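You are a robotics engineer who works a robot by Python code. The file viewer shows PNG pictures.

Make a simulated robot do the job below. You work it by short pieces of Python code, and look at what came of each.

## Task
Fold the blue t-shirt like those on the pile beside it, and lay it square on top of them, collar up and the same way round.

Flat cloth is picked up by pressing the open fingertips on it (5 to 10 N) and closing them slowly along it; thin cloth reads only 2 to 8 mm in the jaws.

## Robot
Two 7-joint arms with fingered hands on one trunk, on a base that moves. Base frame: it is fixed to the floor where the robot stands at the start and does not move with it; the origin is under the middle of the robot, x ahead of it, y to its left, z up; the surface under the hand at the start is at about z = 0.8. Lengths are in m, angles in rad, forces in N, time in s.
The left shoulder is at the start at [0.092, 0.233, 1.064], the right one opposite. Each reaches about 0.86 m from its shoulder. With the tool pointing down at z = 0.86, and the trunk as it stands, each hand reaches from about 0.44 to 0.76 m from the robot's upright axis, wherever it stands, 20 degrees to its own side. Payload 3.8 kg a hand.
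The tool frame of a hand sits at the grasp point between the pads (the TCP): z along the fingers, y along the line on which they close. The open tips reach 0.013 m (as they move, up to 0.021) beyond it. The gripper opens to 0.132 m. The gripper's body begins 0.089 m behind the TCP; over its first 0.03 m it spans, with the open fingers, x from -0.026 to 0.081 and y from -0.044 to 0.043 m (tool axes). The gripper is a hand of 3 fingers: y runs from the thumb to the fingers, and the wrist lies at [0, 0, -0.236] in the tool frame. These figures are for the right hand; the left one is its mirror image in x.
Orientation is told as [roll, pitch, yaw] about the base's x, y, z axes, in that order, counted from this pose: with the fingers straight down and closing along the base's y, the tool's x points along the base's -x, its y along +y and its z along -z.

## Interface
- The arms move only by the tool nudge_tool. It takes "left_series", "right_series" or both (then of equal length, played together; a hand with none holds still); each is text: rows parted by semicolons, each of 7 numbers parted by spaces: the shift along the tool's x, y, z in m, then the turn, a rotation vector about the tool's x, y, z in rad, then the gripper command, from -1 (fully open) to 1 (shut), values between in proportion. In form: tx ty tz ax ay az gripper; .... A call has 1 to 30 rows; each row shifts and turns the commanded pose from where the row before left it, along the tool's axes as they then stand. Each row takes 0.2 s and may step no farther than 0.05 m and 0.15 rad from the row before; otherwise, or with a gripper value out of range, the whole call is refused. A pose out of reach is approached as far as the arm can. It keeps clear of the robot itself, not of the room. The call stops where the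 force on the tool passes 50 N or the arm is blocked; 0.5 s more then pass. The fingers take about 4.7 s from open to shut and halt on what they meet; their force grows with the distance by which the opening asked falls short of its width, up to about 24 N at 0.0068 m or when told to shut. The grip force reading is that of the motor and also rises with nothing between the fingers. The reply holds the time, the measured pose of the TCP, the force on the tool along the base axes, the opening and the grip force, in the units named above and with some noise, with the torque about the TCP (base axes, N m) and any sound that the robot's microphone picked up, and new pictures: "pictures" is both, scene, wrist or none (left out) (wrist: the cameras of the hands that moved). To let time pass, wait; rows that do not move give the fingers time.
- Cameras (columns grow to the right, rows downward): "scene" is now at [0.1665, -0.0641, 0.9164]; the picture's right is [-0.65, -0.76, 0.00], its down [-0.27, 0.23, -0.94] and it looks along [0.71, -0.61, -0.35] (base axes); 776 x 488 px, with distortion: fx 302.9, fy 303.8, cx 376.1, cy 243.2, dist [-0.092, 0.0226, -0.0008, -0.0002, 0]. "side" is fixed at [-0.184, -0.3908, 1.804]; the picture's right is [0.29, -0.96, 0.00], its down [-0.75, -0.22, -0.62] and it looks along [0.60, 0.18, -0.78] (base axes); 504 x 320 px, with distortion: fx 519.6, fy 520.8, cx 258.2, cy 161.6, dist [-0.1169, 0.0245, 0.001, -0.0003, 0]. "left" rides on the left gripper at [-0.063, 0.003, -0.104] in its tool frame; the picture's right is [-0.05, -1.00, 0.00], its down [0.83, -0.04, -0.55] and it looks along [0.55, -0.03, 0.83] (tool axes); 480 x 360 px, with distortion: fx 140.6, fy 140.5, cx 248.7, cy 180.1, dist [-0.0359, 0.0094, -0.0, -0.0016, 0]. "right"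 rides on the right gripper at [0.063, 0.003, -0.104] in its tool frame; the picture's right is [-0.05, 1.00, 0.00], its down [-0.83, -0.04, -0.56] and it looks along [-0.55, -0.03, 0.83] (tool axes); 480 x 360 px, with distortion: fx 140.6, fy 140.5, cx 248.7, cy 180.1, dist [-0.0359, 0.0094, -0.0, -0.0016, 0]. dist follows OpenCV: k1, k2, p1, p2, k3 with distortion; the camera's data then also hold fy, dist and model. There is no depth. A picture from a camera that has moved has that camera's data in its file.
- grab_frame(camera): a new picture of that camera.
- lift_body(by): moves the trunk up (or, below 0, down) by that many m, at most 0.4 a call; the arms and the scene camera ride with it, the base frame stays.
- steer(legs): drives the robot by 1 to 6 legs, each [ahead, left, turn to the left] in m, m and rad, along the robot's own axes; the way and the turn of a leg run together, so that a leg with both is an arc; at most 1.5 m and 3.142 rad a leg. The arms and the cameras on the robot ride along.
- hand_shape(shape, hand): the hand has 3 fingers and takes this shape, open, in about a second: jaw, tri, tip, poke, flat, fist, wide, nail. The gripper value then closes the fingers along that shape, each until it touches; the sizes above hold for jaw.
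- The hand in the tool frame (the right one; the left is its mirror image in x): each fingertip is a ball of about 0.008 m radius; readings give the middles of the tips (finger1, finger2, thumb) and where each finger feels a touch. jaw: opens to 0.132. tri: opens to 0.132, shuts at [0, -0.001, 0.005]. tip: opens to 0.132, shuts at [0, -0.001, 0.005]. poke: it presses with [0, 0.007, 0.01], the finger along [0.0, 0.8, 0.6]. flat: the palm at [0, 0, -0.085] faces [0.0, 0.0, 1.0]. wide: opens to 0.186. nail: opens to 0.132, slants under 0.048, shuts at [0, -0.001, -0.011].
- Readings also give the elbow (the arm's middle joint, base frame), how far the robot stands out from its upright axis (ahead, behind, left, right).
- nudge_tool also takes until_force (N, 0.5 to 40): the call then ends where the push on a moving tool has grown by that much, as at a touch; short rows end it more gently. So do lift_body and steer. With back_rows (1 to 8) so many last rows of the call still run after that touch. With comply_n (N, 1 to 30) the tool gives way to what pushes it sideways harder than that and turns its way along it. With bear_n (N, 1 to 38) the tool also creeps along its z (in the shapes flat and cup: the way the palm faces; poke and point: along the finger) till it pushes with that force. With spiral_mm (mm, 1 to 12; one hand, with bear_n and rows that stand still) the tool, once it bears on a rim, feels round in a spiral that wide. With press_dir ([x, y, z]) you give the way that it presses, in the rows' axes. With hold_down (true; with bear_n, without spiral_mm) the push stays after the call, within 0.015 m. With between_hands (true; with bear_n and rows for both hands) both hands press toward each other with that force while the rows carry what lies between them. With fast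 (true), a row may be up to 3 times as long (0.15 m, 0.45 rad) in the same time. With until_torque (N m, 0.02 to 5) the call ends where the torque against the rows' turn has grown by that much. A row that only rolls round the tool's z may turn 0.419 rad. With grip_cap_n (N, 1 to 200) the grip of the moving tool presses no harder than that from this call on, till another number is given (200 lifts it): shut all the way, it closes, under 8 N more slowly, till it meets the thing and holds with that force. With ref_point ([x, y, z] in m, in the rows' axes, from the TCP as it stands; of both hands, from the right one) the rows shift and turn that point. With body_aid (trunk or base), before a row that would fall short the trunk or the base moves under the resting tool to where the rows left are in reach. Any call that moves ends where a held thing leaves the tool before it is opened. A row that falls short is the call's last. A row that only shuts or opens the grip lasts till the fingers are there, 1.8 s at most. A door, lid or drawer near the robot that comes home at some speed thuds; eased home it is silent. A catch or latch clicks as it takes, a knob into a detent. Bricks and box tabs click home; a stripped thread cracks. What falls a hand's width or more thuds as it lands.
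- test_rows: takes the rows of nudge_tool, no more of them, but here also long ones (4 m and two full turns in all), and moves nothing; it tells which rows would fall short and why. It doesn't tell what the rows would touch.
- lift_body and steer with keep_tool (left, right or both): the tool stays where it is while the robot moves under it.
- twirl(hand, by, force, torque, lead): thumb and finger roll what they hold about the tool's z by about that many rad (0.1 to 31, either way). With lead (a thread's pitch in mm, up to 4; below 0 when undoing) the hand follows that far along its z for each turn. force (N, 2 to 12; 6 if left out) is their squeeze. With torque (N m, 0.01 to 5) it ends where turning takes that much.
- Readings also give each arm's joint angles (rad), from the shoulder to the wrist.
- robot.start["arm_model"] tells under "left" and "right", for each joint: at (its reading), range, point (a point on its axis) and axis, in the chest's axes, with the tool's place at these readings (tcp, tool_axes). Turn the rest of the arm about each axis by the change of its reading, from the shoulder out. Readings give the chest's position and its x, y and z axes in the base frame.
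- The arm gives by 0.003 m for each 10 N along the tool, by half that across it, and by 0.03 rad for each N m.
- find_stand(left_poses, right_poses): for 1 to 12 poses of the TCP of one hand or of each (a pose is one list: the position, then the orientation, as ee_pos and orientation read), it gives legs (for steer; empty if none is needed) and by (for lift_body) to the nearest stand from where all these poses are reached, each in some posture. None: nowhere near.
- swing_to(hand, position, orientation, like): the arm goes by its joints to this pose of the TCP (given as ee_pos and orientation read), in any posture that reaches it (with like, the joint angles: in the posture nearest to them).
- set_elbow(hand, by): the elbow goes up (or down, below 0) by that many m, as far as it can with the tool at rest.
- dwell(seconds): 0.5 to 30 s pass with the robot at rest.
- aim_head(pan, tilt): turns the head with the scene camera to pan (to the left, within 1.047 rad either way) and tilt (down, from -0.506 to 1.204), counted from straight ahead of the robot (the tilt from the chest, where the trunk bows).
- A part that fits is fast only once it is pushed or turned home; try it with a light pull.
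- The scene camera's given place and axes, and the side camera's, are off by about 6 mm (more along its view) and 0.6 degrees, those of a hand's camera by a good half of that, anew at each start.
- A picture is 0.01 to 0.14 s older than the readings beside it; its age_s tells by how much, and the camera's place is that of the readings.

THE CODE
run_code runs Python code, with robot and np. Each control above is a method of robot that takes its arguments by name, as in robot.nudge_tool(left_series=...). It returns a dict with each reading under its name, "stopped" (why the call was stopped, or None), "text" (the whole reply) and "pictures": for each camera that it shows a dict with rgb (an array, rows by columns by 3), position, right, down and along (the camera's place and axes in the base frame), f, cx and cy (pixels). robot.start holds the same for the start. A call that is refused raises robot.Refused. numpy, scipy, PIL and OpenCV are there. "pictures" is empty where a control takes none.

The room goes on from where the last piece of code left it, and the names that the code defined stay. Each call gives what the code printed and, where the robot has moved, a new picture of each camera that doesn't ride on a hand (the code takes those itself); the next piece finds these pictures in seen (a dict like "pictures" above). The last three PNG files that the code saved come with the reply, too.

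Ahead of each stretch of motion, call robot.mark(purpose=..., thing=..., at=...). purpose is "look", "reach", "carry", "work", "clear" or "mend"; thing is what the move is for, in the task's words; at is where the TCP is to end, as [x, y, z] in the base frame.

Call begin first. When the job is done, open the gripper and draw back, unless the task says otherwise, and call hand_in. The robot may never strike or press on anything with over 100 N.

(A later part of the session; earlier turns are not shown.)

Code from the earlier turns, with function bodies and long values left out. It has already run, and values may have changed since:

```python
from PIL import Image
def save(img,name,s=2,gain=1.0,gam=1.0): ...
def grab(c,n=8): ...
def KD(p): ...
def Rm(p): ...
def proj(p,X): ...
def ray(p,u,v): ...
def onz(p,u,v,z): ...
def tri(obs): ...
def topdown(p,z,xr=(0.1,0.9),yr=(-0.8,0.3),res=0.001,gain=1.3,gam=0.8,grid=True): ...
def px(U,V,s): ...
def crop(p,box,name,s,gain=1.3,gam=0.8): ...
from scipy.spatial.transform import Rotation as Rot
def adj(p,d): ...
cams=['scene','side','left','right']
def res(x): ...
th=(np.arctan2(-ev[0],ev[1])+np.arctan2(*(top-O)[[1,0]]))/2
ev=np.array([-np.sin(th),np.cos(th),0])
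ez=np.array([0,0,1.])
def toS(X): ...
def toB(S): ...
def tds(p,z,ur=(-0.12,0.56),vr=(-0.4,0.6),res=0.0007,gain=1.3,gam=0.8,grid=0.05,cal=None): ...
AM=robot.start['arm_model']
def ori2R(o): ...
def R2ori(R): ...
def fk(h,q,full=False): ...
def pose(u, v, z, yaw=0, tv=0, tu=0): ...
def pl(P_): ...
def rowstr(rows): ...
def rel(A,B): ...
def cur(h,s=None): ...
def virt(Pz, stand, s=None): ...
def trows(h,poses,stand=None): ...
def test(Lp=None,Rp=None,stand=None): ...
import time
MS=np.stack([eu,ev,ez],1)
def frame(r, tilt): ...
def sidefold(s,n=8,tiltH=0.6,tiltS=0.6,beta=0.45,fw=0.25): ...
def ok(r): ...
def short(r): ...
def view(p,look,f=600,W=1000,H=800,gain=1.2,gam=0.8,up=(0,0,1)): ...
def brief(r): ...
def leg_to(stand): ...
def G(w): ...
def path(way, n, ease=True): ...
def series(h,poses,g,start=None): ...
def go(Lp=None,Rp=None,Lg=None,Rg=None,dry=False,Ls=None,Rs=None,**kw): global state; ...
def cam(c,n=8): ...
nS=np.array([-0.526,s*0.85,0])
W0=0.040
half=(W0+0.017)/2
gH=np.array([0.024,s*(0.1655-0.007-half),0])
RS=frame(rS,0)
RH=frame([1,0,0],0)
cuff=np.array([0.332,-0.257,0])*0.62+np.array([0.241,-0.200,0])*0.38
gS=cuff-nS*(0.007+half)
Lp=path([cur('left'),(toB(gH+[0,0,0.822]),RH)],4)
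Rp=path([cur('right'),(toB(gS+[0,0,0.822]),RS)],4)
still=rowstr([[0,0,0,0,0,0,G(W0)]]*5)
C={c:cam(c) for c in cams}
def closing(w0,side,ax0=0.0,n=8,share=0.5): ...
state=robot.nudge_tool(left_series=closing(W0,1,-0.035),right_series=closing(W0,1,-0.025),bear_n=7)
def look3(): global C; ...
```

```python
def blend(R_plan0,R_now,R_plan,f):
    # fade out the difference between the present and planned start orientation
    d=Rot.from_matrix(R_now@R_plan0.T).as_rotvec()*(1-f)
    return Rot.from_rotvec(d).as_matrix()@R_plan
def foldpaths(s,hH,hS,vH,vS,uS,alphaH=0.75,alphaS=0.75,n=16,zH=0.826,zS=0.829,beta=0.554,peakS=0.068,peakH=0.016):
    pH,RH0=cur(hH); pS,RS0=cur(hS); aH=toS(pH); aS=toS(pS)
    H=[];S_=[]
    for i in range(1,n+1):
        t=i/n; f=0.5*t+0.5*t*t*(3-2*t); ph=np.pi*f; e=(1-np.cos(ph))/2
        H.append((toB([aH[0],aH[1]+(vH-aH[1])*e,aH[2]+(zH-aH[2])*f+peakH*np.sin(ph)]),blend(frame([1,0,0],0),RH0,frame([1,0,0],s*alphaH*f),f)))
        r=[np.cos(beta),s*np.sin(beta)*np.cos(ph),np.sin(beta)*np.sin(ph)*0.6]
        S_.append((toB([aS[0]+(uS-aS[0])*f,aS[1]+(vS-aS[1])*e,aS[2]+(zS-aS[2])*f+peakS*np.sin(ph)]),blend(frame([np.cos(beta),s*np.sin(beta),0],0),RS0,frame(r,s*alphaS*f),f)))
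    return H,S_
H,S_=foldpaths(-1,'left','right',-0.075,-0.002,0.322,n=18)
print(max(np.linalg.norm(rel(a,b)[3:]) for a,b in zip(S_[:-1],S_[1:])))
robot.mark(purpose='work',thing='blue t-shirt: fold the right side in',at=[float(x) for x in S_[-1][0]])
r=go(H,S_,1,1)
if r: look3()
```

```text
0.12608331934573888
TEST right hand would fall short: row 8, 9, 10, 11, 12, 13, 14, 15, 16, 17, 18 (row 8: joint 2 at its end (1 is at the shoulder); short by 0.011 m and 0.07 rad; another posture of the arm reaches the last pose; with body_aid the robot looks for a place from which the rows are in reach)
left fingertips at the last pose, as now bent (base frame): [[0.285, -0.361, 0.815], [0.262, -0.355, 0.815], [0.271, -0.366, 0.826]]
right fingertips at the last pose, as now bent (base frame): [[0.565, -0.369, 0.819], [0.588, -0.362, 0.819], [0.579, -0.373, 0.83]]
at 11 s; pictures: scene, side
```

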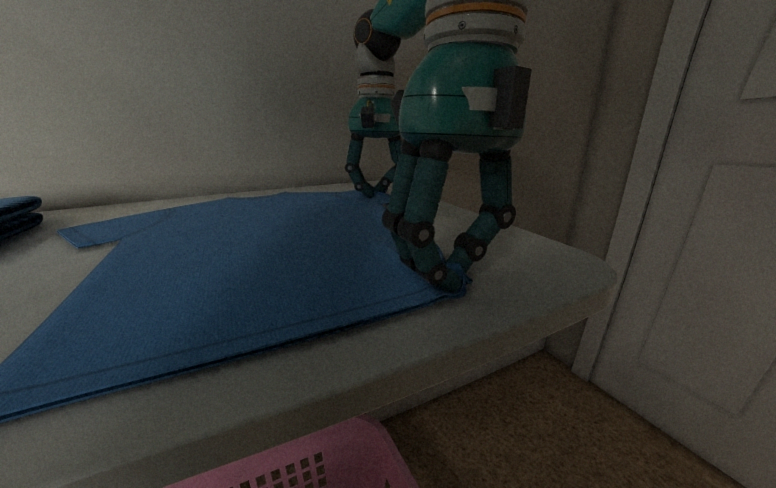

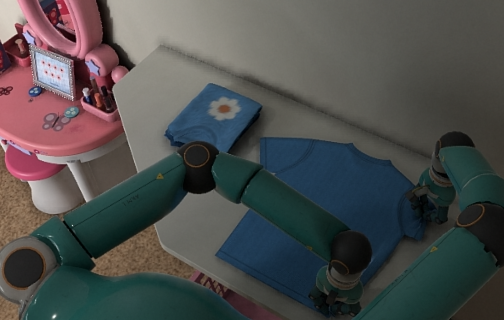

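```python
def chest(s=None):
    s=s or state
    return np.array(s['chest position']),np.array(s['chest axes']).T
def fkb(h,q,ch=None):
    Cp,CR=ch or chest(); p_,R_,pp,ax=fk(h,q,True)
    return CR@p_+Cp,CR@R_,pp@CR.T+Cp,ax@CR.T
def jac(h,q,ch=None):
    p_,R_,pp,ax=fkb(h,q,ch)
    return np.vstack([np.cross(ax,p_-pp).T,ax.T]),p_,R_,pp
def ik(h,q,T,ch=None,it=30,lim=False):
    q=np.array(q,float); lo,hi=np.array(AM[h]['range']).T
    for i in range(it):
        J,p_,R_,pp=jac(h,q,ch); e=np.r_[T[0]-p_,Rot.from_matrix(T[1]@R_.T).as_rotvec()]
        if np.linalg.norm(e)<1e-4: break
        dq=J.T@np.linalg.solve(J@J.T+1e-5*np.eye(6),e); dq*=min(1,0.3/np.abs(dq).max()); q=q+dq
        if lim: q=np.clip(q,lo,hi)
    return q,np.linalg.norm(e)
def selfmotion(h,q,T,sgn,n=25,step=0.15,ch=None):
    out=[];prev=None
    for i in range(n):
        q,e=ik(h,q,T,ch); J,p_,R_,pp=jac(h,q,ch); out.append((q.copy(),pp[3]))
        nv=np.linalg.svd(J)[2][-1]
        if prev is None: nv*=sgn*np.sign(nv[0])
        elif nv@prev<0: nv=-nv
        prev=nv; q=q+step*nv
    return out
q=np.array(state['right_joint angles'])
for sg in (1,-1):
    print('dir',sg)
    for qq,el in selfmotion('right',q,cur('right'),sg,n=20 if sg>0 else 8,step=0.2): print(qq.round(2),el.round(3))
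print('path')
for T in S_:
    q,e=ik('right',q,T); print(q.round(2),round(e,4),fkb('right',q)[2][3].round(3))
```

```text
dir 1
[-0.62  2.55  0.64  1.31 -0.81  1.04  2.57] [ 0.258 -0.585  1.178]
[-0.57  2.6   0.51  1.31 -0.7   1.    2.51] [ 0.262 -0.572  1.188]
[-0.52  2.65  0.39  1.32 -0.58  0.96  2.45] [ 0.266 -0.558  1.197]
[-0.49  2.71  0.28  1.32 -0.45  0.92  2.37] [ 0.271 -0.542  1.205]
[-0.47  2.78  0.18  1.32 -0.32  0.9   2.29] [ 0.276 -0.526  1.21 ]
[-0.46  2.84  0.09  1.32 -0.18  0.88  2.21] [ 0.281 -0.509  1.214]
[-0.46  2.9  -0.    1.32 -0.04  0.87  2.12] [ 0.286 -0.492  1.216]
[-0.46  2.97 -0.09  1.32  0.1   0.87  2.03] [ 0.291 -0.474  1.216]
[-0.47  3.03 -0.17  1.32  0.25  0.89  1.94] [ 0.296 -0.457  1.214]
[-0.49  3.1  -0.26  1.32  0.39  0.91  1.85] [ 0.302 -0.439  1.21 ]
[-0.51  3.16 -0.35  1.32  0.53  0.94  1.77] [ 0.307 -0.422  1.203]
[-0.54  3.23 -0.44  1.31  0.66  0.98  1.69] [ 0.312 -0.405  1.195]
[-0.58  3.29 -0.53  1.31  0.8   1.04  1.62] [ 0.317 -0.389  1.183]
[-0.62  3.36 -0.63  1.31  0.93  1.1   1.56] [ 0.322 -0.373  1.169]
[-0.67  3.41 -0.73  1.31  1.05  1.17  1.51] [ 0.326 -0.359  1.153]
[-0.73  3.47 -0.84  1.3   1.17  1.24  1.47] [ 0.329 -0.348  1.135]
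[-0.79  3.52 -0.95  1.3   1.29  1.32  1.44] [ 0.332 -0.338  1.116]
[-0.87  3.56 -1.07  1.3   1.4   1.4   1.43] [ 0.334 -0.332  1.095]
[-0.94  3.59 -1.19  1.3   1.51  1.49  1.42] [ 0.335 -0.328  1.074]
[-1.02  3.62 -1.31  1.29  1.62  1.57  1.42] [ 0.335 -0.327  1.053]
dir -1
[-0.62  2.55  0.64  1.31 -0.81  1.04  2.57] [ 0.258 -0.585  1.178]
[-0.69  2.5   0.77  1.31 -0.91  1.09  2.61] [ 0.254 -0.596  1.167]
[-0.77  2.47  0.92  1.3  -1.01  1.14  2.65] [ 0.252 -0.606  1.155]
[-0.86  2.44  1.06  1.3  -1.09  1.19  2.68] [ 0.249 -0.614  1.144]
[-0.95  2.42  1.21  1.3  -1.17  1.23  2.71] [ 0.247 -0.62   1.132]
[-1.05  2.41  1.36  1.29 -1.24  1.28  2.72] [ 0.245 -0.626  1.12 ]
[-1.15  2.4   1.51  1.29 -1.31  1.33  2.74] [ 0.244 -0.63   1.109]
[-1.25  2.4   1.66  1.29 -1.38  1.37  2.75] [ 0.242 -0.633  1.097]
path
[-0.59  2.56  0.62  1.33 -0.85  1.05  2.61] 0.0 [ 0.258 -0.581  1.184]
[-0.54  2.58  0.59  1.36 -0.89  1.06  2.66] 0.0 [ 0.258 -0.574  1.193]
[-0.5   2.61  0.57  1.39 -0.93  1.07  2.7 ] 0.0 [ 0.258 -0.565  1.202]
[-0.46  2.65  0.55  1.42 -0.97  1.08  2.74] 0.0 [ 0.26  -0.553  1.212]
[-0.42  2.7   0.53  1.45 -1.02  1.09  2.78] 0.0 [ 0.262 -0.538  1.221]
[-0.39  2.75  0.52  1.49 -1.07  1.09  2.8 ] 0.0 [ 0.263 -0.523  1.23 ]
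[-0.36  2.8   0.52  1.52 -1.11  1.09  2.8 ] 0.0 [ 0.265 -0.506  1.238]
[-0.34  2.85  0.53  1.55 -1.16  1.08  2.79] 0.0 [ 0.267 -0.49   1.243]
[-0.34  2.9   0.55  1.57 -1.2   1.07  2.75] 0.0 [ 0.27  -0.475  1.246]
[-0.35  2.94  0.57  1.57 -1.23  1.07  2.69] 0.0 [ 0.274 -0.46   1.245]
[-0.37  2.99  0.59  1.55 -1.24  1.07  2.62] 0.0 [ 0.28  -0.444  1.242]
[-0.4   3.04  0.61  1.52 -1.24  1.09  2.54] 0.0 [ 0.287 -0.428  1.234]
[-0.43  3.1   0.63  1.47 -1.24  1.12  2.47] 0.0 [ 0.295 -0.411  1.225]
[-0.47  3.15  0.64  1.41 -1.23  1.15  2.41] 0.0 [ 0.302 -0.395  1.213]
[-0.51  3.21  0.64  1.35 -1.22  1.19  2.36] 0.0 [ 0.308 -0.38   1.2  ]
[-0.55  3.25  0.64  1.3  -1.22  1.22  2.32] 0.0 [ 0.313 -0.367  1.187]
[-0.59  3.29  0.64  1.24 -1.21  1.26  2.28] 0.0 [ 0.317 -0.357  1.175]
[-0.62  3.32  0.64  1.2  -1.2   1.29  2.25] 0.0 [ 0.32  -0.35   1.165]
at 11 s; pictures: none, as the robot has not moved
```

```python
def foldpaths(s,hH,hS,vH,vS,uS,alphaH=0.75,alphaS=0.75,n=18,zH=0.826,zS=0.829,beta=0.554,beta2=0.554,lam=0.0,mid=0.33,peakS=0.068,peakH=0.016,P0=None):
    (pH,RH0),(pS,RS0)=P0 or (cur(hH),cur(hS)); aH=toS(pH); aS=toS(pS)
    H=[];S_=[]
    for i in range(1,n+1):
        t=i/n; f=0.5*t+0.5*t*t*(3-2*t); ph=np.pi*f; e=(1-np.cos(ph))/2
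        H.append((toB([aH[0],aH[1]+(vH-aH[1])*e,aH[2]+(zH-aH[2])*f+peakH*np.sin(ph)]),blend(frame([1,0,0],0),RH0,frame([1,0,0],s*alphaH*f),f)))
        b=s*(beta*(1-e)-beta2*e); l=mid*np.sin(ph)+lam*f
        r=[np.cos(b)*np.cos(l),np.sin(b)*np.cos(l),np.sin(l)]
        S_.append((toB([aS[0]+(uS-aS[0])*f,aS[1]+(vS-aS[1])*e,aS[2]+(zS-aS[2])*f+peakS*np.sin(ph)]),blend(frame([np.cos(beta),s*np.sin(beta),0],0),RS0,frame(r,s*alphaS*f),f)))
    return H,S_
for aS_,b2,lam in [(0.6,0.55,0.3),(0.6,0.55,0.5),(0.6,0.8,0.3),(0.6,0.8,0.5),(0.4,0.55,0.3),(0.4,0.55,0.5),(0.4,0.8,0.5),(0.3,0.55,0.7),(0.6,0.55,0.7)]:
    H,S_=foldpaths(-1,'left','right',-0.075,-0.002,0.322,alphaS=aS_,beta2=b2,lam=lam)
    ext=lambda T:[(T[-1][0]+0.04*ev+0.005*ez,T[-1][1])]
    w=toS(S_[-1][0]-0.236*S_[-1][1][:,2])
    print(aS_,b2,lam,w.round(2),short(test(Lp=H+ext(H),Rp=S_+ext(S_))))
```

```text
0.6 0.55 0.3 [0.2  0.08 1.02] r:row 10, 11, 12, 13, 14, 15, 16, 17, 18, 19 (row 10: joint 2 at its end (1 is at the shoulder); 
0.6 0.55 0.5 [0.17 0.06 1.  ] r:row 11, 12, 13, 14, 15, 16, 17, 18, 19 (row 11: joint 2 at its end (1 is at the shoulder); shor
0.6 0.8 0.3 [0.19 0.05 1.02] r:row 12, 13, 14, 15, 16, 17, 18, 19 (row 12: joint 2 at its end (1 is at the shoulder); short by
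0.6 0.8 0.5 [0.16 0.02 1.  ] r:row 14, 15, 16, 17, 18, 19 (row 14: joint 1, 2 at its end (1 is at the shoulder); short by 0.00
0.4 0.55 0.3 [0.22 0.04 1.04] r:row 12, 13, 14, 15, 16, 17, 18, 19 (row 12: joint 2 at its end (1 is at the shoulder); short by
0.4 0.55 0.5 [0.19 0.02 1.02] r:row 14, 15, 16, 17, 18, 19 (row 14: joint 2 at its end (1 is at the shoulder); short by 0.012 m
0.4 0.8 0.5 [ 0.18 -0.01  1.02] r:row 18, 19 (row 18: joint 1, 2 at its end (1 is at the shoulder); short by 0.008 m and 0.017 ra
0.3 0.55 0.7 [ 0.16 -0.02  1.  ] r:row 6, 7, 8, 19 (row 6: joint 2, 7 at its end (1 is at the shoulder); short by 0.018 m and 0.12
0.6 0.55 0.7 [0.15 0.05 0.98] r:row 5, 6, 7, 8, 9, 15, 16, 17, 18, 19 (row 5: joint 2, 7 at its end (1 is at the shoulder); sho
at 11 s; pictures: scene, side
```

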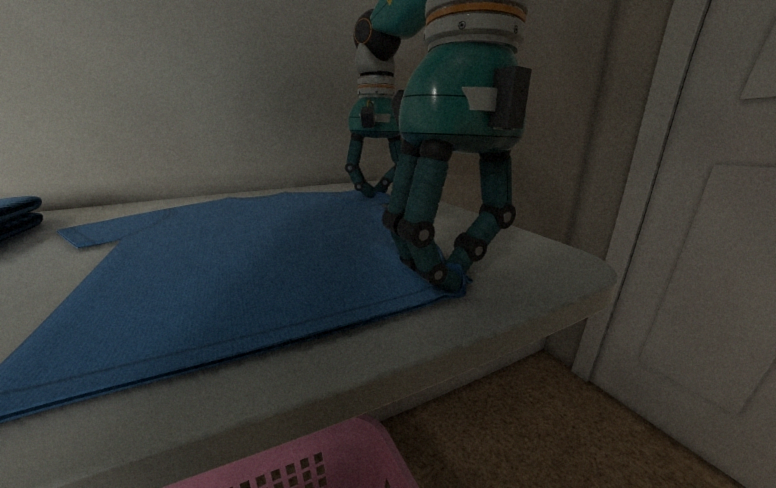

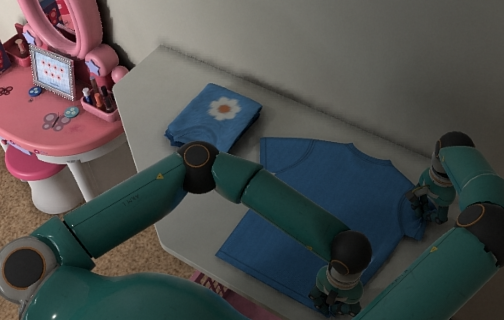

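```python
# fast FK / tracking
def rodr(a,t):
    K=np.array([[0,-a[2],a[1]],[a[2],0,-a[0]],[-a[1],a[0],0]]); return np.eye(3)+np.sin(t)*K+(1-np.cos(t))*K@K
MM={h:dict(ax=np.array(AM[h]['axis'])/np.linalg.norm(AM[h]['axis'],axis=1)[:,None],pt=np.array(AM[h]['point']),at=np.array(AM[h]['at']),tcp=np.array(AM[h]['tcp']),TA=Rot.from_matrix(np.array(AM[h]['tool_axes']).T).as_matrix(),lo=np.array(AM[h]['range'])[:,0],hi=np.array(AM[h]['range'])[:,1]) for h in AM}
def fk(h,q,full=False):
    m=MM[h]; R=np.eye(3); t=np.zeros(3); pp=np.zeros((7,3)); ax=np.zeros((7,3))
    for i in range(7):
        p=m['pt'][i]; pp[i]=R@p+t; ax[i]=R@m['ax'][i]
        Ri=rodr(m['ax'][i],q[i]-m['at'][i]); t=R@(p-Ri@p)+t; R=R@Ri
    return (R@m['tcp']+t,R@m['TA'],pp,ax)
def chest_at(stand,s=None):
    s=s or state
    x,y,hd=s['robot x, y, heading']; Cp,CR=chest(s)
    Rz=rodr(ez,th+stand[2]-hd); return Rz@(Cp-[x,y,0])+toB([stand[0],stand[1],0]),Rz@CR
def margin(h,q): return np.minimum(q-MM[h]['lo'],MM[h]['hi']-q)
def track(h,q,T,ch,it=6):
    q=np.array(q,float); m=MM[h]
    for i in range(it+3):
        J,p_,R_,pp=jac(h,q,ch); E=T[1]@R_.T
        e=np.r_[T[0]-p_,0.5*np.array([E[2,1]-E[1,2],E[0,2]-E[2,0],E[1,0]-E[0,1]])]
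        Ji=J.T@np.linalg.inv(J@J.T+1e-4*np.eye(6)); dq=Ji@e
        if i<it:
            g=np.exp(-(q-m['lo'])/0.2)-np.exp(-(m['hi']-q)/0.2); gn=g-Ji@(J@g); dq+=np.clip(0.3*gn,-0.1,0.1)
        dq*=min(1,0.3/(np.abs(dq).max()+1e-9)); q=q+dq
    return q,np.linalg.norm(e),pp
def simulate(h,q,seq):
    worst=9;wj=None;out=[]
    for k,(T,ch) in enumerate(seq):
        q,e,pp=track(h,q,T,ch); mg=margin(h,q); m_=mg.min()-(10*e if e>0.002 else 0)
        out.append((q,pp))
        if m_<worst: worst=m_; wj=(k,int(mg.argmin())+1)
    return worst,wj,out
def mystand():
    x,y,hd=state['robot x, y, heading']; return np.r_[toS(np.array([x,y,0]))[:2],hd-th]
s0=mystand()
H,S_=foldpaths(-1,'left','right',-0.075,-0.002,0.322,alphaS=0.6,beta2=0.7,lam=0.3,n=8)
H+=ext(H); S_+=ext(S_)
t=time.time()
for ub in (-0.32,-0.28):
  for vb in (-0.02,0.04,0.10,0.16):
    for hd in (0.25,0.45,0.65):
        sN=np.array([ub,vb,hd]); chs=[chest_at(s0+(sN-s0)*f) for f in (0.33,0.66,1)]
        o=[]
        for h,T in (('left',H),('right',S_)):
            seq=[(cur(h),c) for c in chs]+[(x,chs[-1]) for x in T]
            w,wj,_=simulate(h,state[h+'_joint angles'],seq); o.append((round(w,2),wj))
        print(sN,o)
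print(time.time()-t)
```

```text
[-0.32 -0.02  0.25] [(np.float64(0.32), (11, 4)), (np.float64(-0.56), (11, 2))]
[-0.32 -0.02  0.45] [(np.float64(0.36), (0, 2)), (np.float64(-0.27), (11, 2))]
[-0.32 -0.02  0.65] [(np.float64(0.16), (2, 2)), (np.float64(-0.15), (5, 7))]
[-0.32  0.04  0.25] [(np.float64(0.37), (0, 2)), (np.float64(-0.38), (11, 2))]
[-0.32  0.04  0.45] [(np.float64(0.17), (2, 2)), (np.float64(-0.1), (11, 2))]
[-0.32  0.04  0.65] [(np.float64(-0.04), (2, 2)), (np.float64(0.0), (5, 7))]
[-0.32  0.1   0.25] [(np.float64(0.17), (2, 2)), (np.float64(-0.21), (11, 2))]
[-0.32  0.1   0.45] [(np.float64(-0.07), (2, 2)), (np.float64(0.04), (11, 2))]
[-0.32  0.1   0.65] [(np.float64(-0.33), (2, 2)), (np.float64(0.17), (5, 7))]
[-0.32  0.16  0.25] [(np.float64(-0.13), (2, 2)), (np.float64(-0.06), (11, 2))]
[-0.32  0.16  0.45] [(np.float64(-0.53), (2, 2)), (np.float64(0.18), (11, 2))]
[-0.32  0.16  0.65] [(np.float64(-1.18), (2, 2)), (np.float64(0.25), (8, 4))]
[-0.28 -0.02  0.25] [(np.float64(0.18), (11, 4)), (np.float64(-0.54), (11, 2))]
[-0.28 -0.02  0.45] [(np.float64(0.35), (11, 4)), (np.float64(-0.26), (11, 2))]
[-0.28 -0.02  0.65] [(np.float64(0.2), (2, 2)), (np.float64(-0.25), (5, 7))]
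[-0.28  0.04  0.25] [(np.float64(0.27), (11, 4)), (np.float64(-0.36), (11, 2))]
[-0.28  0.04  0.45] [(np.float64(0.19), (2, 2)), (np.float64(-0.14), (5, 7))]
[-0.28  0.04  0.65] [(np.float64(0.02), (2, 2)), (np.float64(-0.08), (5, 7))]
[-0.28  0.1   0.25] [(np.float64(0.19), (2, 2)), (np.float64(-0.19), (11, 2))]
[-0.28  0.1   0.45] [(np.float64(-0.01), (2, 2)), (np.float64(0.02), (5, 7))]
[-0.28  0.1   0.65] [(np.float64(-0.2), (2, 2)), (np.float64(0.1), (5, 7))]
[-0.28  0.16  0.25] [(np.float64(-0.06), (2, 2)), (np.float64(-0.03), (11, 2))]
[-0.28  0.16  0.45] [(np.float64(-0.34), (2, 2)), (np.float64(0.2), (5, 7))]
[-0.28  0.16  0.65] [(np.float64(-0.71), (2, 2)), (np.float64(0.11), (8, 4))]
0.702873945236206
at 11 s; pictures: none, as the robot has not moved
```

```python
def sweep(T,s,d=0.04,untilt=0.4,dz=0.0,n=1):
    p_,R_=T; out=[]
    for i in range(1,n+1):
        f=i/n
        out.append((p_-s*d*f*ev+dz*f*ez, R_@rodr(np.array([1.,0,0]),s*untilt*f)))
    return out
res_=[]
for aS_,b2,lam in [(0.6,0.7,0.2),(0.5,0.7,0.3)]:
  H,S_=foldpaths(-1,'left','right',-0.075,-0.002,0.322,alphaS=aS_,beta2=b2,lam=lam,mid=0.2,n=18)
  H+=sweep(H[-1],-1); S_+=sweep(S_[-1],-1)
  print((MS.T@S_[-1][1][:,2]).round(2),(MS.T@S_[-2][1][:,2]).round(2))
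  for k in (6,7):
   for sN in [(-0.32,0.04,0.45),(-0.32,0.04,0.55),(-0.32,0.04,0.65),(-0.32,0.09,0.45),(-0.32,0.09,0.55),(-0.30,0.13,0.4),(-0.30,0.13,0.5),(-0.30,0.17,0.3)]:
    sN=np.array(sN); chs=[chest_at(s0+(sN-s0)*f) for f in (0,0.33,0.66,1)]
    o=[]
    for h,T in (('left',H),('right',S_)):
        seq=[(x,chs[0]) for x in T[:k]]+[(T[k-1],c) for c in chs[1:]]+[(x,chs[-1]) for x in T[k:]]
        w,wj,out=simulate(h,state[h+'_joint angles'],seq); o.append((float(round(w,2)),wj,float(margin(h,out[-2][0]).min().round(2))))
    print(aS_,k,sN,o)
```

```text
[ 0.28 -0.03 -0.96] [ 0.49 -0.33 -0.81]
0.6 6 [-0.32  0.04  0.45] [(0.37, (8, 2), 0.67), (-0.04, (20, 2), -0.04)]
0.6 6 [-0.32  0.04  0.55] [(0.27, (8, 2), 0.63), (0.04, (5, 2), 0.09)]
0.6 6 [-0.32  0.04  0.65] [(0.17, (8, 2), 0.53), (0.04, (5, 2), 0.22)]
0.6 6 [-0.32  0.09  0.45] [(0.21, (8, 2), 0.59), (0.04, (5, 2), 0.09)]
0.6 6 [-0.32  0.09  0.55] [(0.11, (8, 2), 0.49), (0.04, (5, 2), 0.22)]
0.6 6 [-0.3   0.13  0.4 ] [(0.14, (8, 2), 0.53), (0.04, (5, 2), 0.13)]
0.6 6 [-0.3   0.13  0.5 ] [(0.04, (8, 2), 0.44), (0.04, (5, 2), 0.27)]
0.6 6 [-0.3   0.17  0.3 ] [(0.1, (8, 2), 0.51), (0.04, (5, 2), 0.1)]
0.6 7 [-0.32  0.04  0.45] [(0.38, (0, 2), 0.67), (-0.04, (20, 2), -0.04)]
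0.6 7 [-0.32  0.04  0.55] [(0.31, (9, 2), 0.63), (0.02, (6, 2), 0.09)]
0.6 7 [-0.32  0.04  0.65] [(0.21, (9, 2), 0.53), (0.02, (6, 2), 0.22)]
0.6 7 [-0.32  0.09  0.45] [(0.26, (9, 2), 0.59), (0.02, (6, 2), 0.09)]
0.6 7 [-0.32  0.09  0.55] [(0.15, (9, 2), 0.49), (0.02, (6, 2), 0.22)]
0.6 7 [-0.3   0.13  0.4 ] [(0.19, (9, 2), 0.53), (0.02, (6, 2), 0.13)]
0.6 7 [-0.3   0.13  0.5 ] [(0.09, (9, 2), 0.44), (0.02, (6, 2), 0.27)]
0.6 7 [-0.3   0.17  0.3 ] [(0.15, (9, 2), 0.51), (0.02, (6, 2), 0.1)]
[ 0.29  0.11 -0.95] [ 0.51 -0.2  -0.84]
0.5 6 [-0.32  0.04  0.45] [(0.37, (8, 2), 0.67), (0.05, (20, 2), 0.05)]
0.5 6 [-0.32  0.04  0.55] [(0.27, (8, 2), 0.63), (0.06, (0, 2), 0.18)]
0.5 6 [-0.32  0.04  0.65] [(0.17, (8, 2), 0.53), (0.06, (0, 2), 0.32)]
0.5 6 [-0.32  0.09  0.45] [(0.21, (8, 2), 0.59), (0.06, (0, 2), 0.17)]
0.5 6 [-0.32  0.09  0.55] [(0.11, (8, 2), 0.49), (0.06, (0, 2), 0.31)]
0.5 6 [-0.3   0.13  0.4 ] [(0.14, (8, 2), 0.53), (0.06, (0, 2), 0.22)]
0.5 6 [-0.3   0.13  0.5 ] [(0.04, (8, 2), 0.44), (0.06, (0, 2), 0.37)]
0.5 6 [-0.3   0.17  0.3 ] [(0.1, (8, 2), 0.51), (0.06, (0, 2), 0.19)]
0.5 7 [-0.32  0.04  0.45] [(0.38, (0, 2), 0.67), (0.05, (20, 2), 0.05)]
0.5 7 [-0.32  0.04  0.55] [(0.31, (9, 2), 0.63), (0.05, (6, 2), 0.18)]
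0.5 7 [-0.32  0.04  0.65] [(0.21, (9, 2), 0.53), (0.05, (6, 2), 0.32)]
0.5 7 [-0.32  0.09  0.45] [(0.26, (9, 2), 0.59), (0.05, (6, 2), 0.17)]
0.5 7 [-0.32  0.09  0.55] [(0.15, (9, 2), 0.49), (0.05, (6, 2), 0.32)]
0.5 7 [-0.3   0.13  0.4 ] [(0.19, (9, 2), 0.53), (0.05, (6, 2), 0.22)]
0.5 7 [-0.3   0.13  0.5 ] [(0.09, (9, 2), 0.44), (0.05, (6, 2), 0.38)]
0.5 7 [-0.3   0.17  0.3 ] [(0.15, (9, 2), 0.51), (0.05, (6, 2), 0.19)]
at 11 s; pictures: none, as the robot has not moved
```

```python
H,S_=foldpaths(-1,'left','right',-0.075,-0.002,0.322,alphaS=0.55,beta2=0.7,lam=0.25,mid=0.2,n=18)
robot.mark(purpose='work',thing='blue t-shirt: fold the right side in',at=[float(x) for x in S_[-1][0]])
r=go(H[:7],S_[:7],1,1)
if r: look3()
```

```text
left S [ 0.024  -0.1012  0.8287] z-axis [ 0.   -0.25 -0.97] y-axis [ 0.    0.97 -0.25] F [ 0.2 -0.   0. ] w 0.0068 gf 24.6
right S [ 0.324  -0.1353  0.8788] z-axis [ 0.23 -0.23 -0.95] y-axis [ 0.23  0.96 -0.17] F [-1.2  0.4 -0.1] w 0.0052 gf 24.2
t 12.6 stopped None stand [-0.321  0.042] 0.255 chest [0.0137, -0.1618, 1.0507]
at 13 s; pictures: scene, side, a.png, b.png, c.png
```

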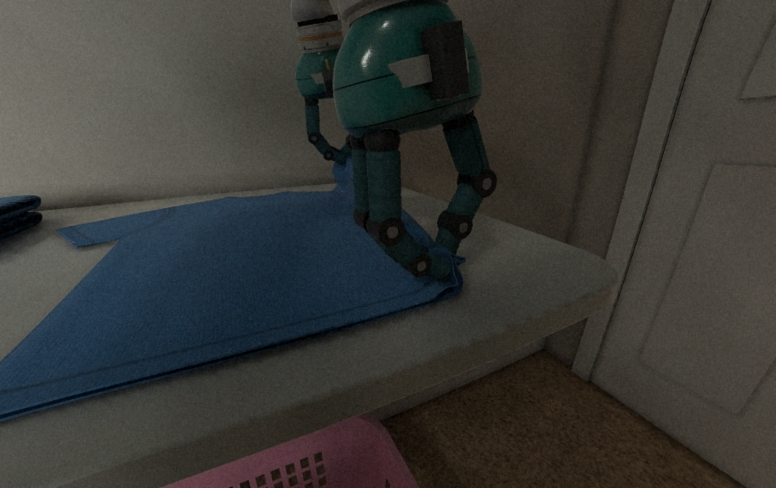

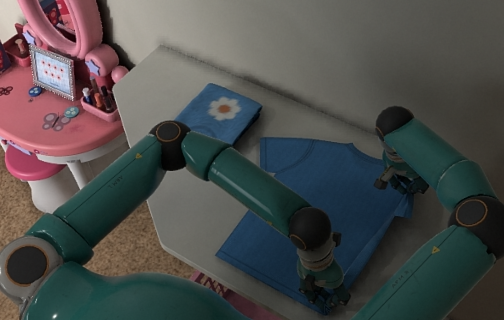

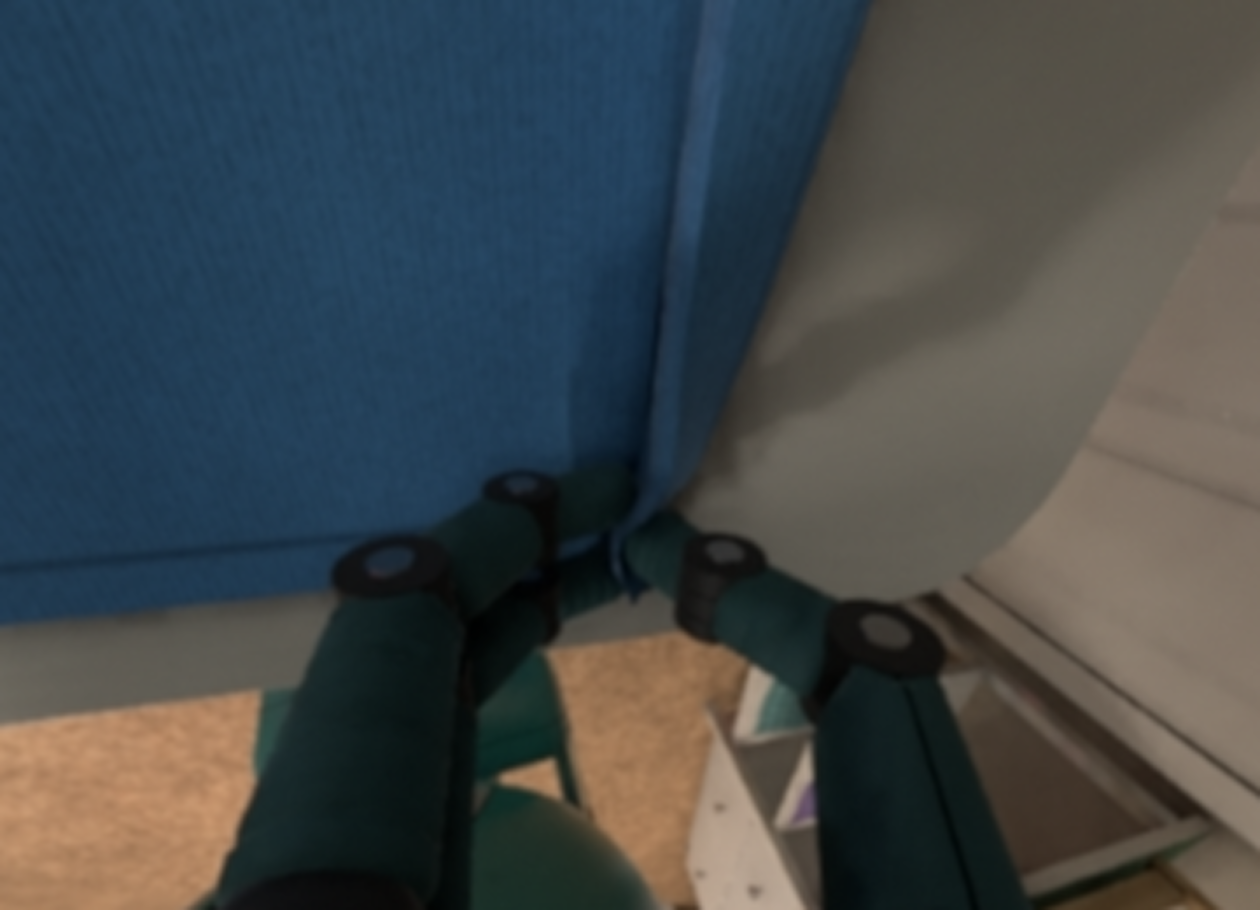

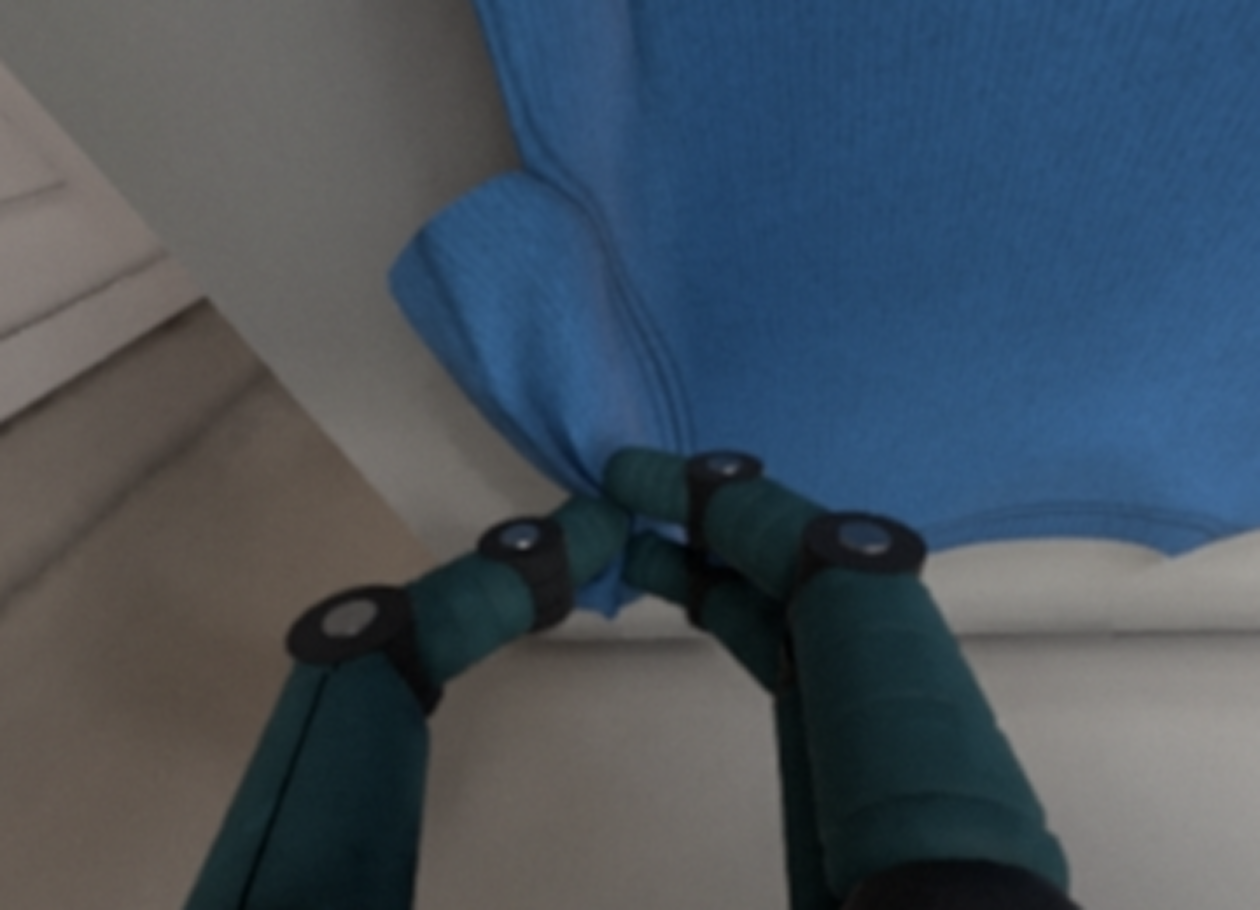

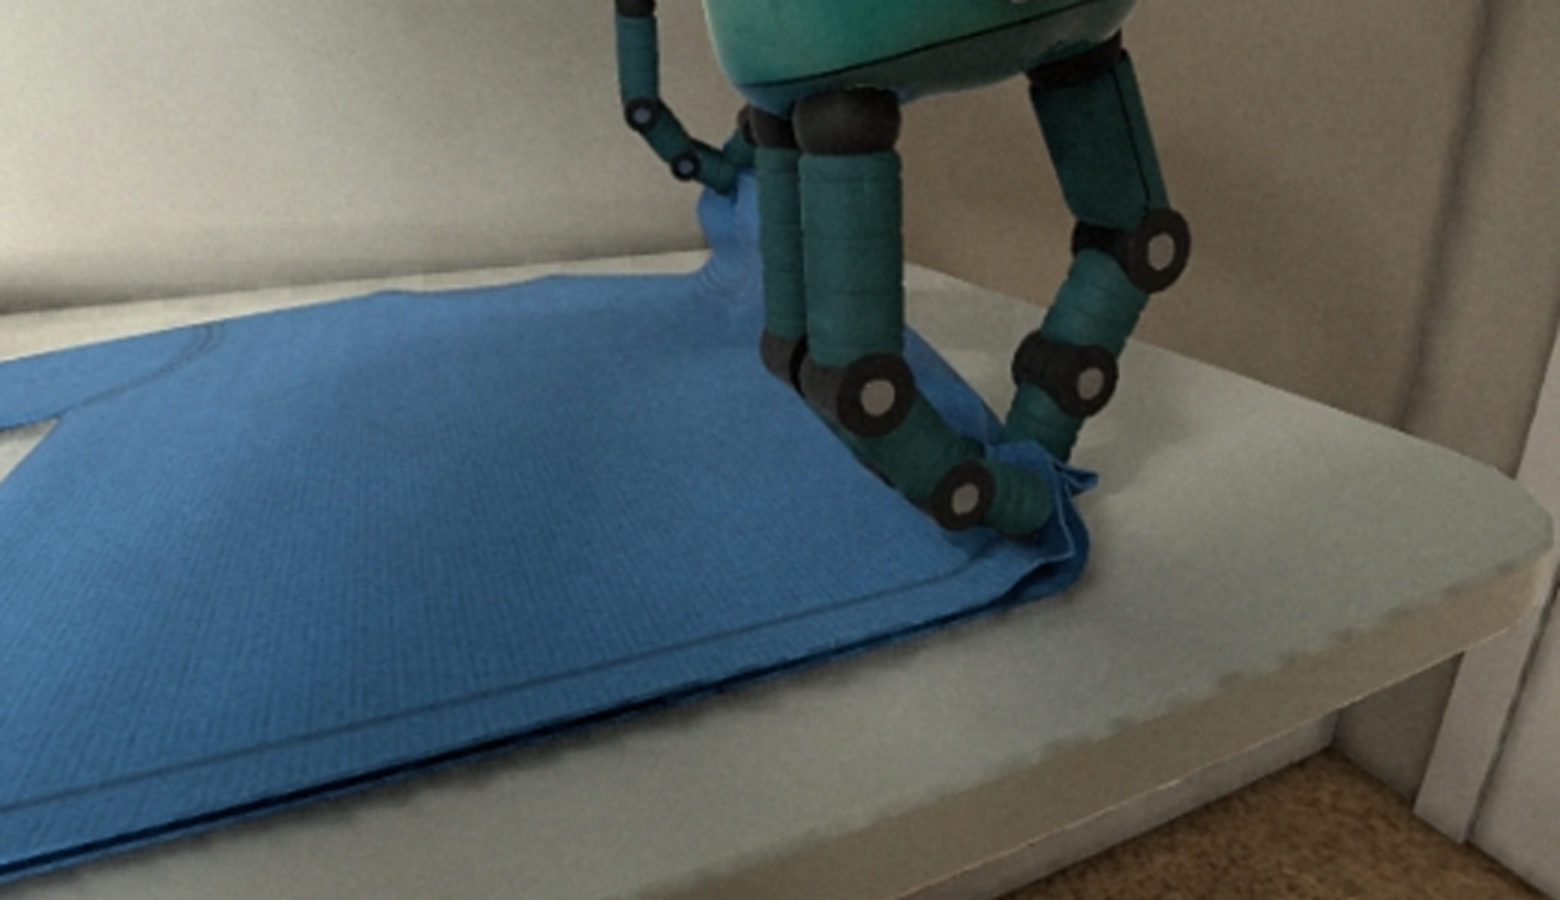

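```python
lg=leg_to((-0.32,0.06,0.53)); print(lg)
state=robot.steer(legs=[lg],keep_tool='both'); brief(state)
print(state['left_joint angles'],state['right_joint angles'])
if not state['stopped']:
    r=go(H[7:],S_[7:],1,1)
look3()
```

```text
[0.005487749782888429, 0.016879647415422475, 0.27457401949920945]
left S [ 0.0246 -0.1016  0.8289] z-axis [ 0.   -0.25 -0.97] y-axis [ 0.    0.97 -0.25] F [ 0.  -0.1  0. ] w 0.005 gf 23.9
right S [ 0.3234 -0.1368  0.879 ] z-axis [ 0.23 -0.23 -0.95] y-axis [ 0.24  0.96 -0.17] F [-0.8  0.1  0.4] w 0.0052 gf 23.8
t 15.6 stopped None stand [-0.324  0.057] 0.535 chest [0.0149, -0.132, 1.0507]
[2.267, -0.152, -1.319, 1.351, -1.494, 1.276, -0.134] [-0.361, 1.998, 0.803, 1.836, -1.592, 1.461, 2.843]
left S [ 0.0243 -0.0745  0.8259] z-axis [ 0.   -0.68 -0.73] y-axis [-0.    0.73 -0.68] F [1.  0.2 0. ] w 0.0048 gf 23.6
right S [ 3.224e-01 -8.000e-04  8.288e-01] z-axis [ 0.5  -0.26 -0.83] y-axis [-0.45  0.74 -0.5 ] F [-1.8 -0.1  0.6] w 0.005 gf 24.4
t 18.3 stopped None stand [-0.324  0.057] 0.535 chest [0.0151, -0.1318, 1.0514]
at 18 s; pictures: scene, side, a.png, b.png, c.png
```

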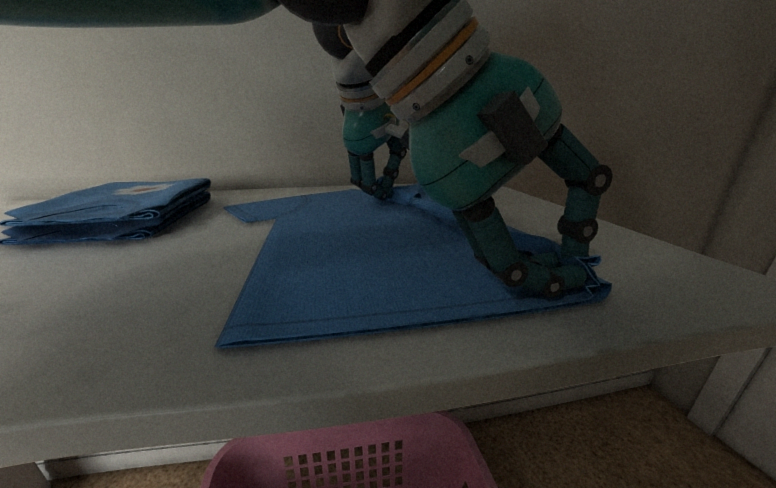

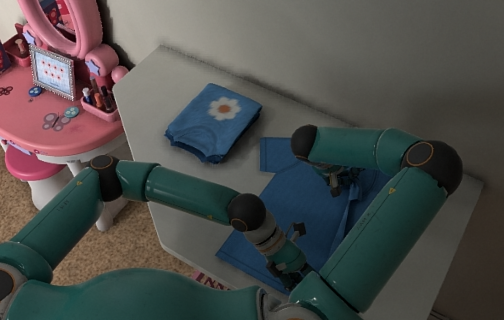

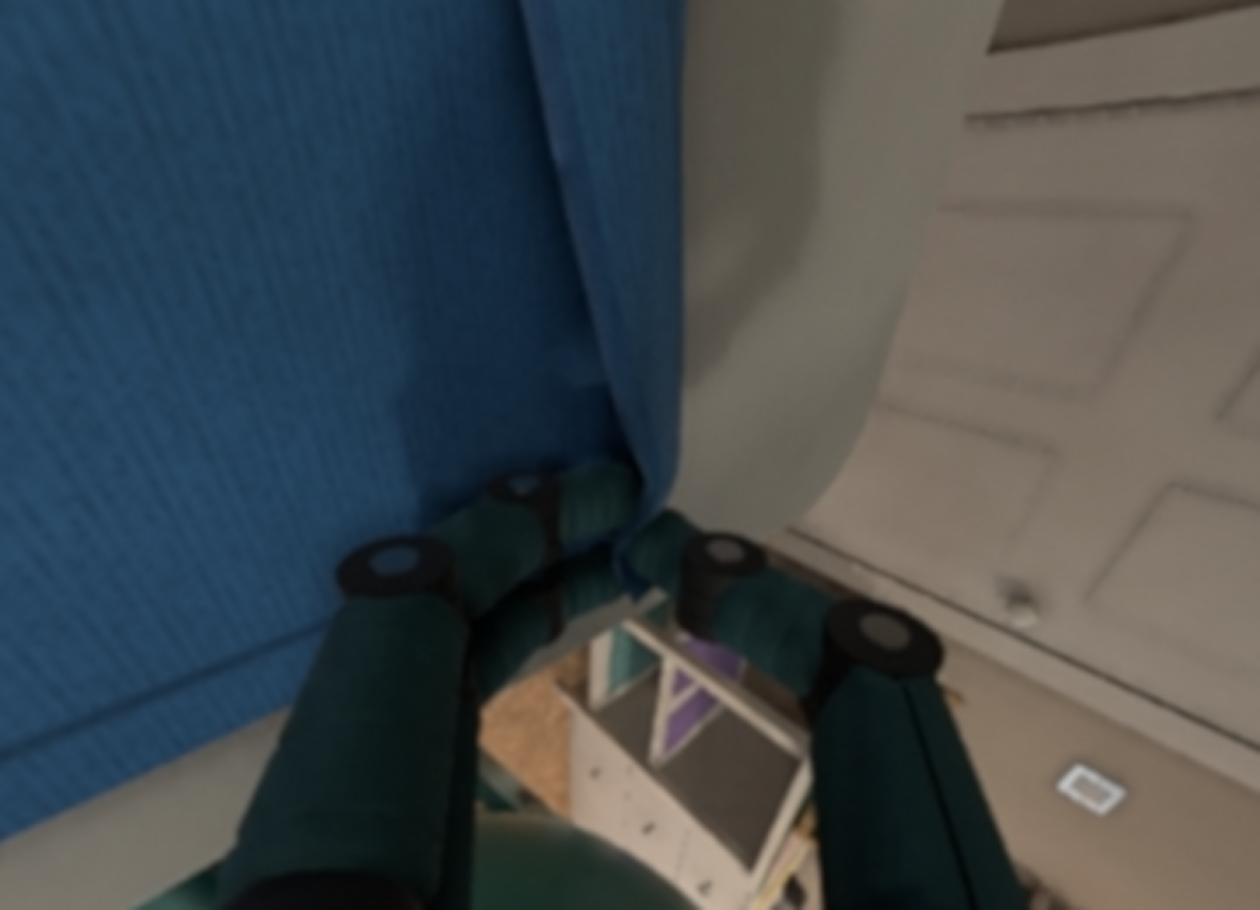

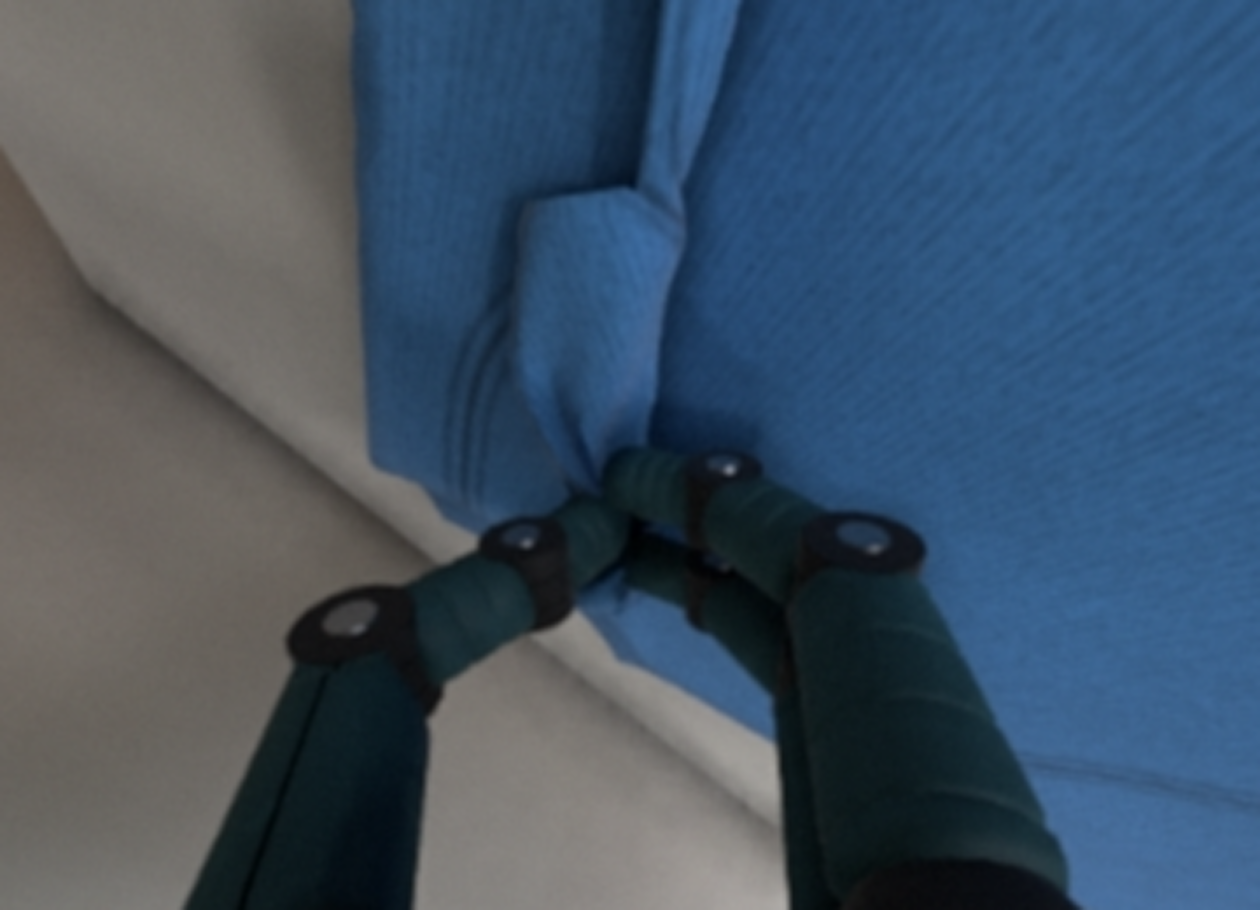

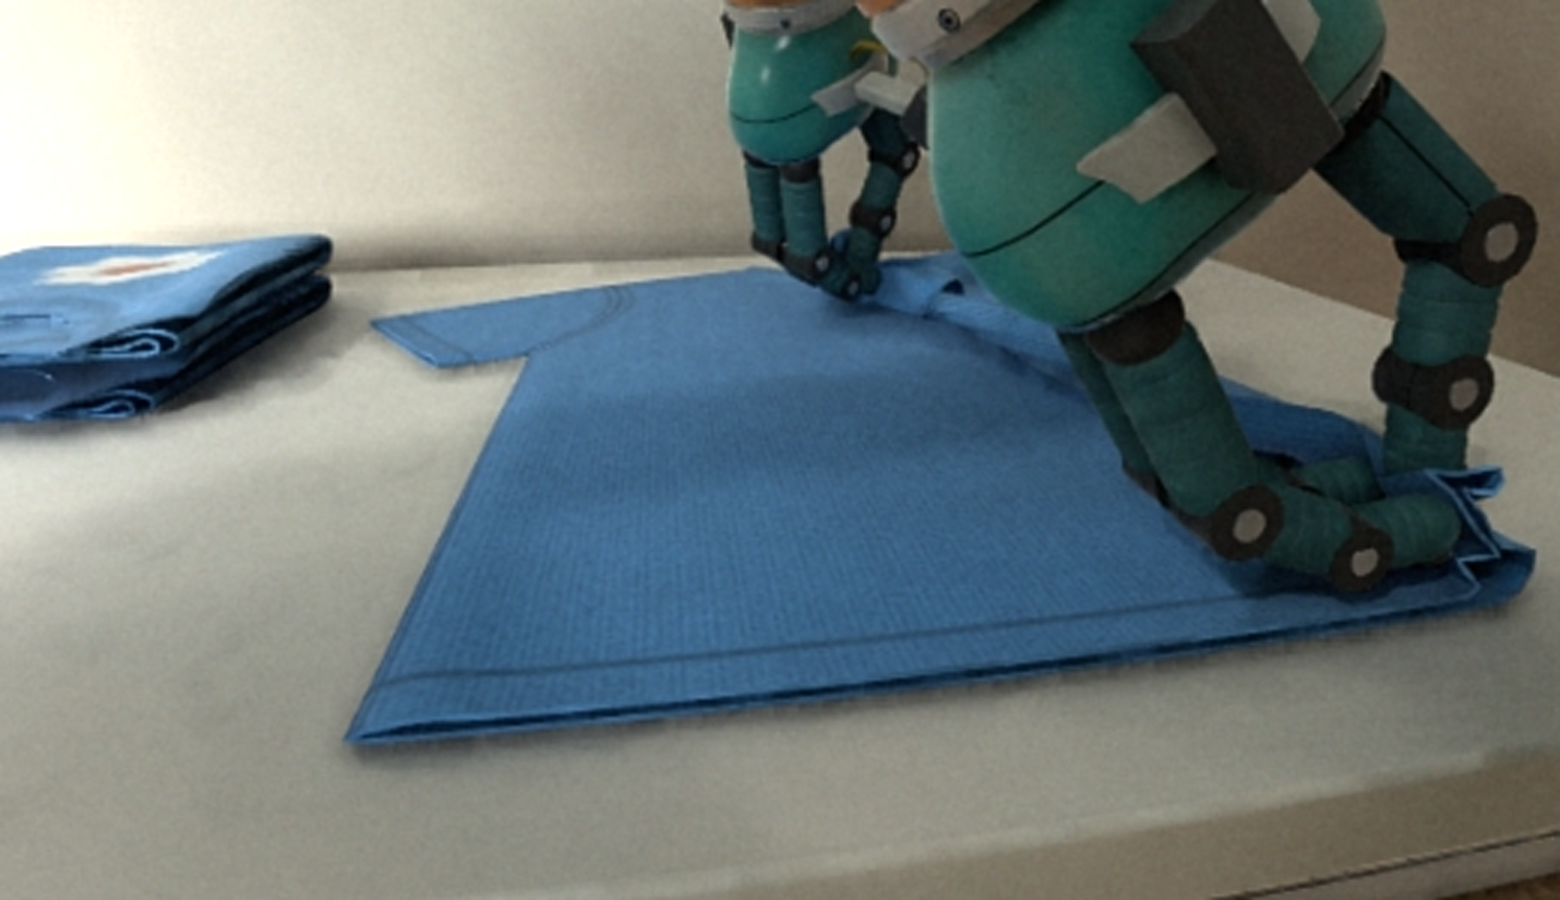

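```python
a=tds(C['right'],0.806,ur=(0.1,0.5),vr=(-0.2,0.2),res=0.0005,gain=1.3,grid=0.02)
b=tds(C['left'],0.806,ur=(-0.04,0.2),vr=(-0.2,0.1),res=0.0003,gain=1.5,grid=0.02)
Image.fromarray(a).save('a.png');Image.fromarray(b).save('b.png')
crop(C['scene'],(520,225,630,315),'c.png',10,2.2)
print(toS(onz(C['scene'],*px(347,741,3)[:1],px(347,741,3)[1],0.803)) if 0 else toS(onz(C['scene'],100+347/3,100+741/3,0.802)))
print(toS(onz(C['scene'],100+1535/3,100+565/3,0.809)))
```

```text
[-0.00089601  0.15372618  0.802     ]
[ 0.00575445 -0.11386566  0.809     ]
at 18 s; pictures: a.png, b.png, c.png
```

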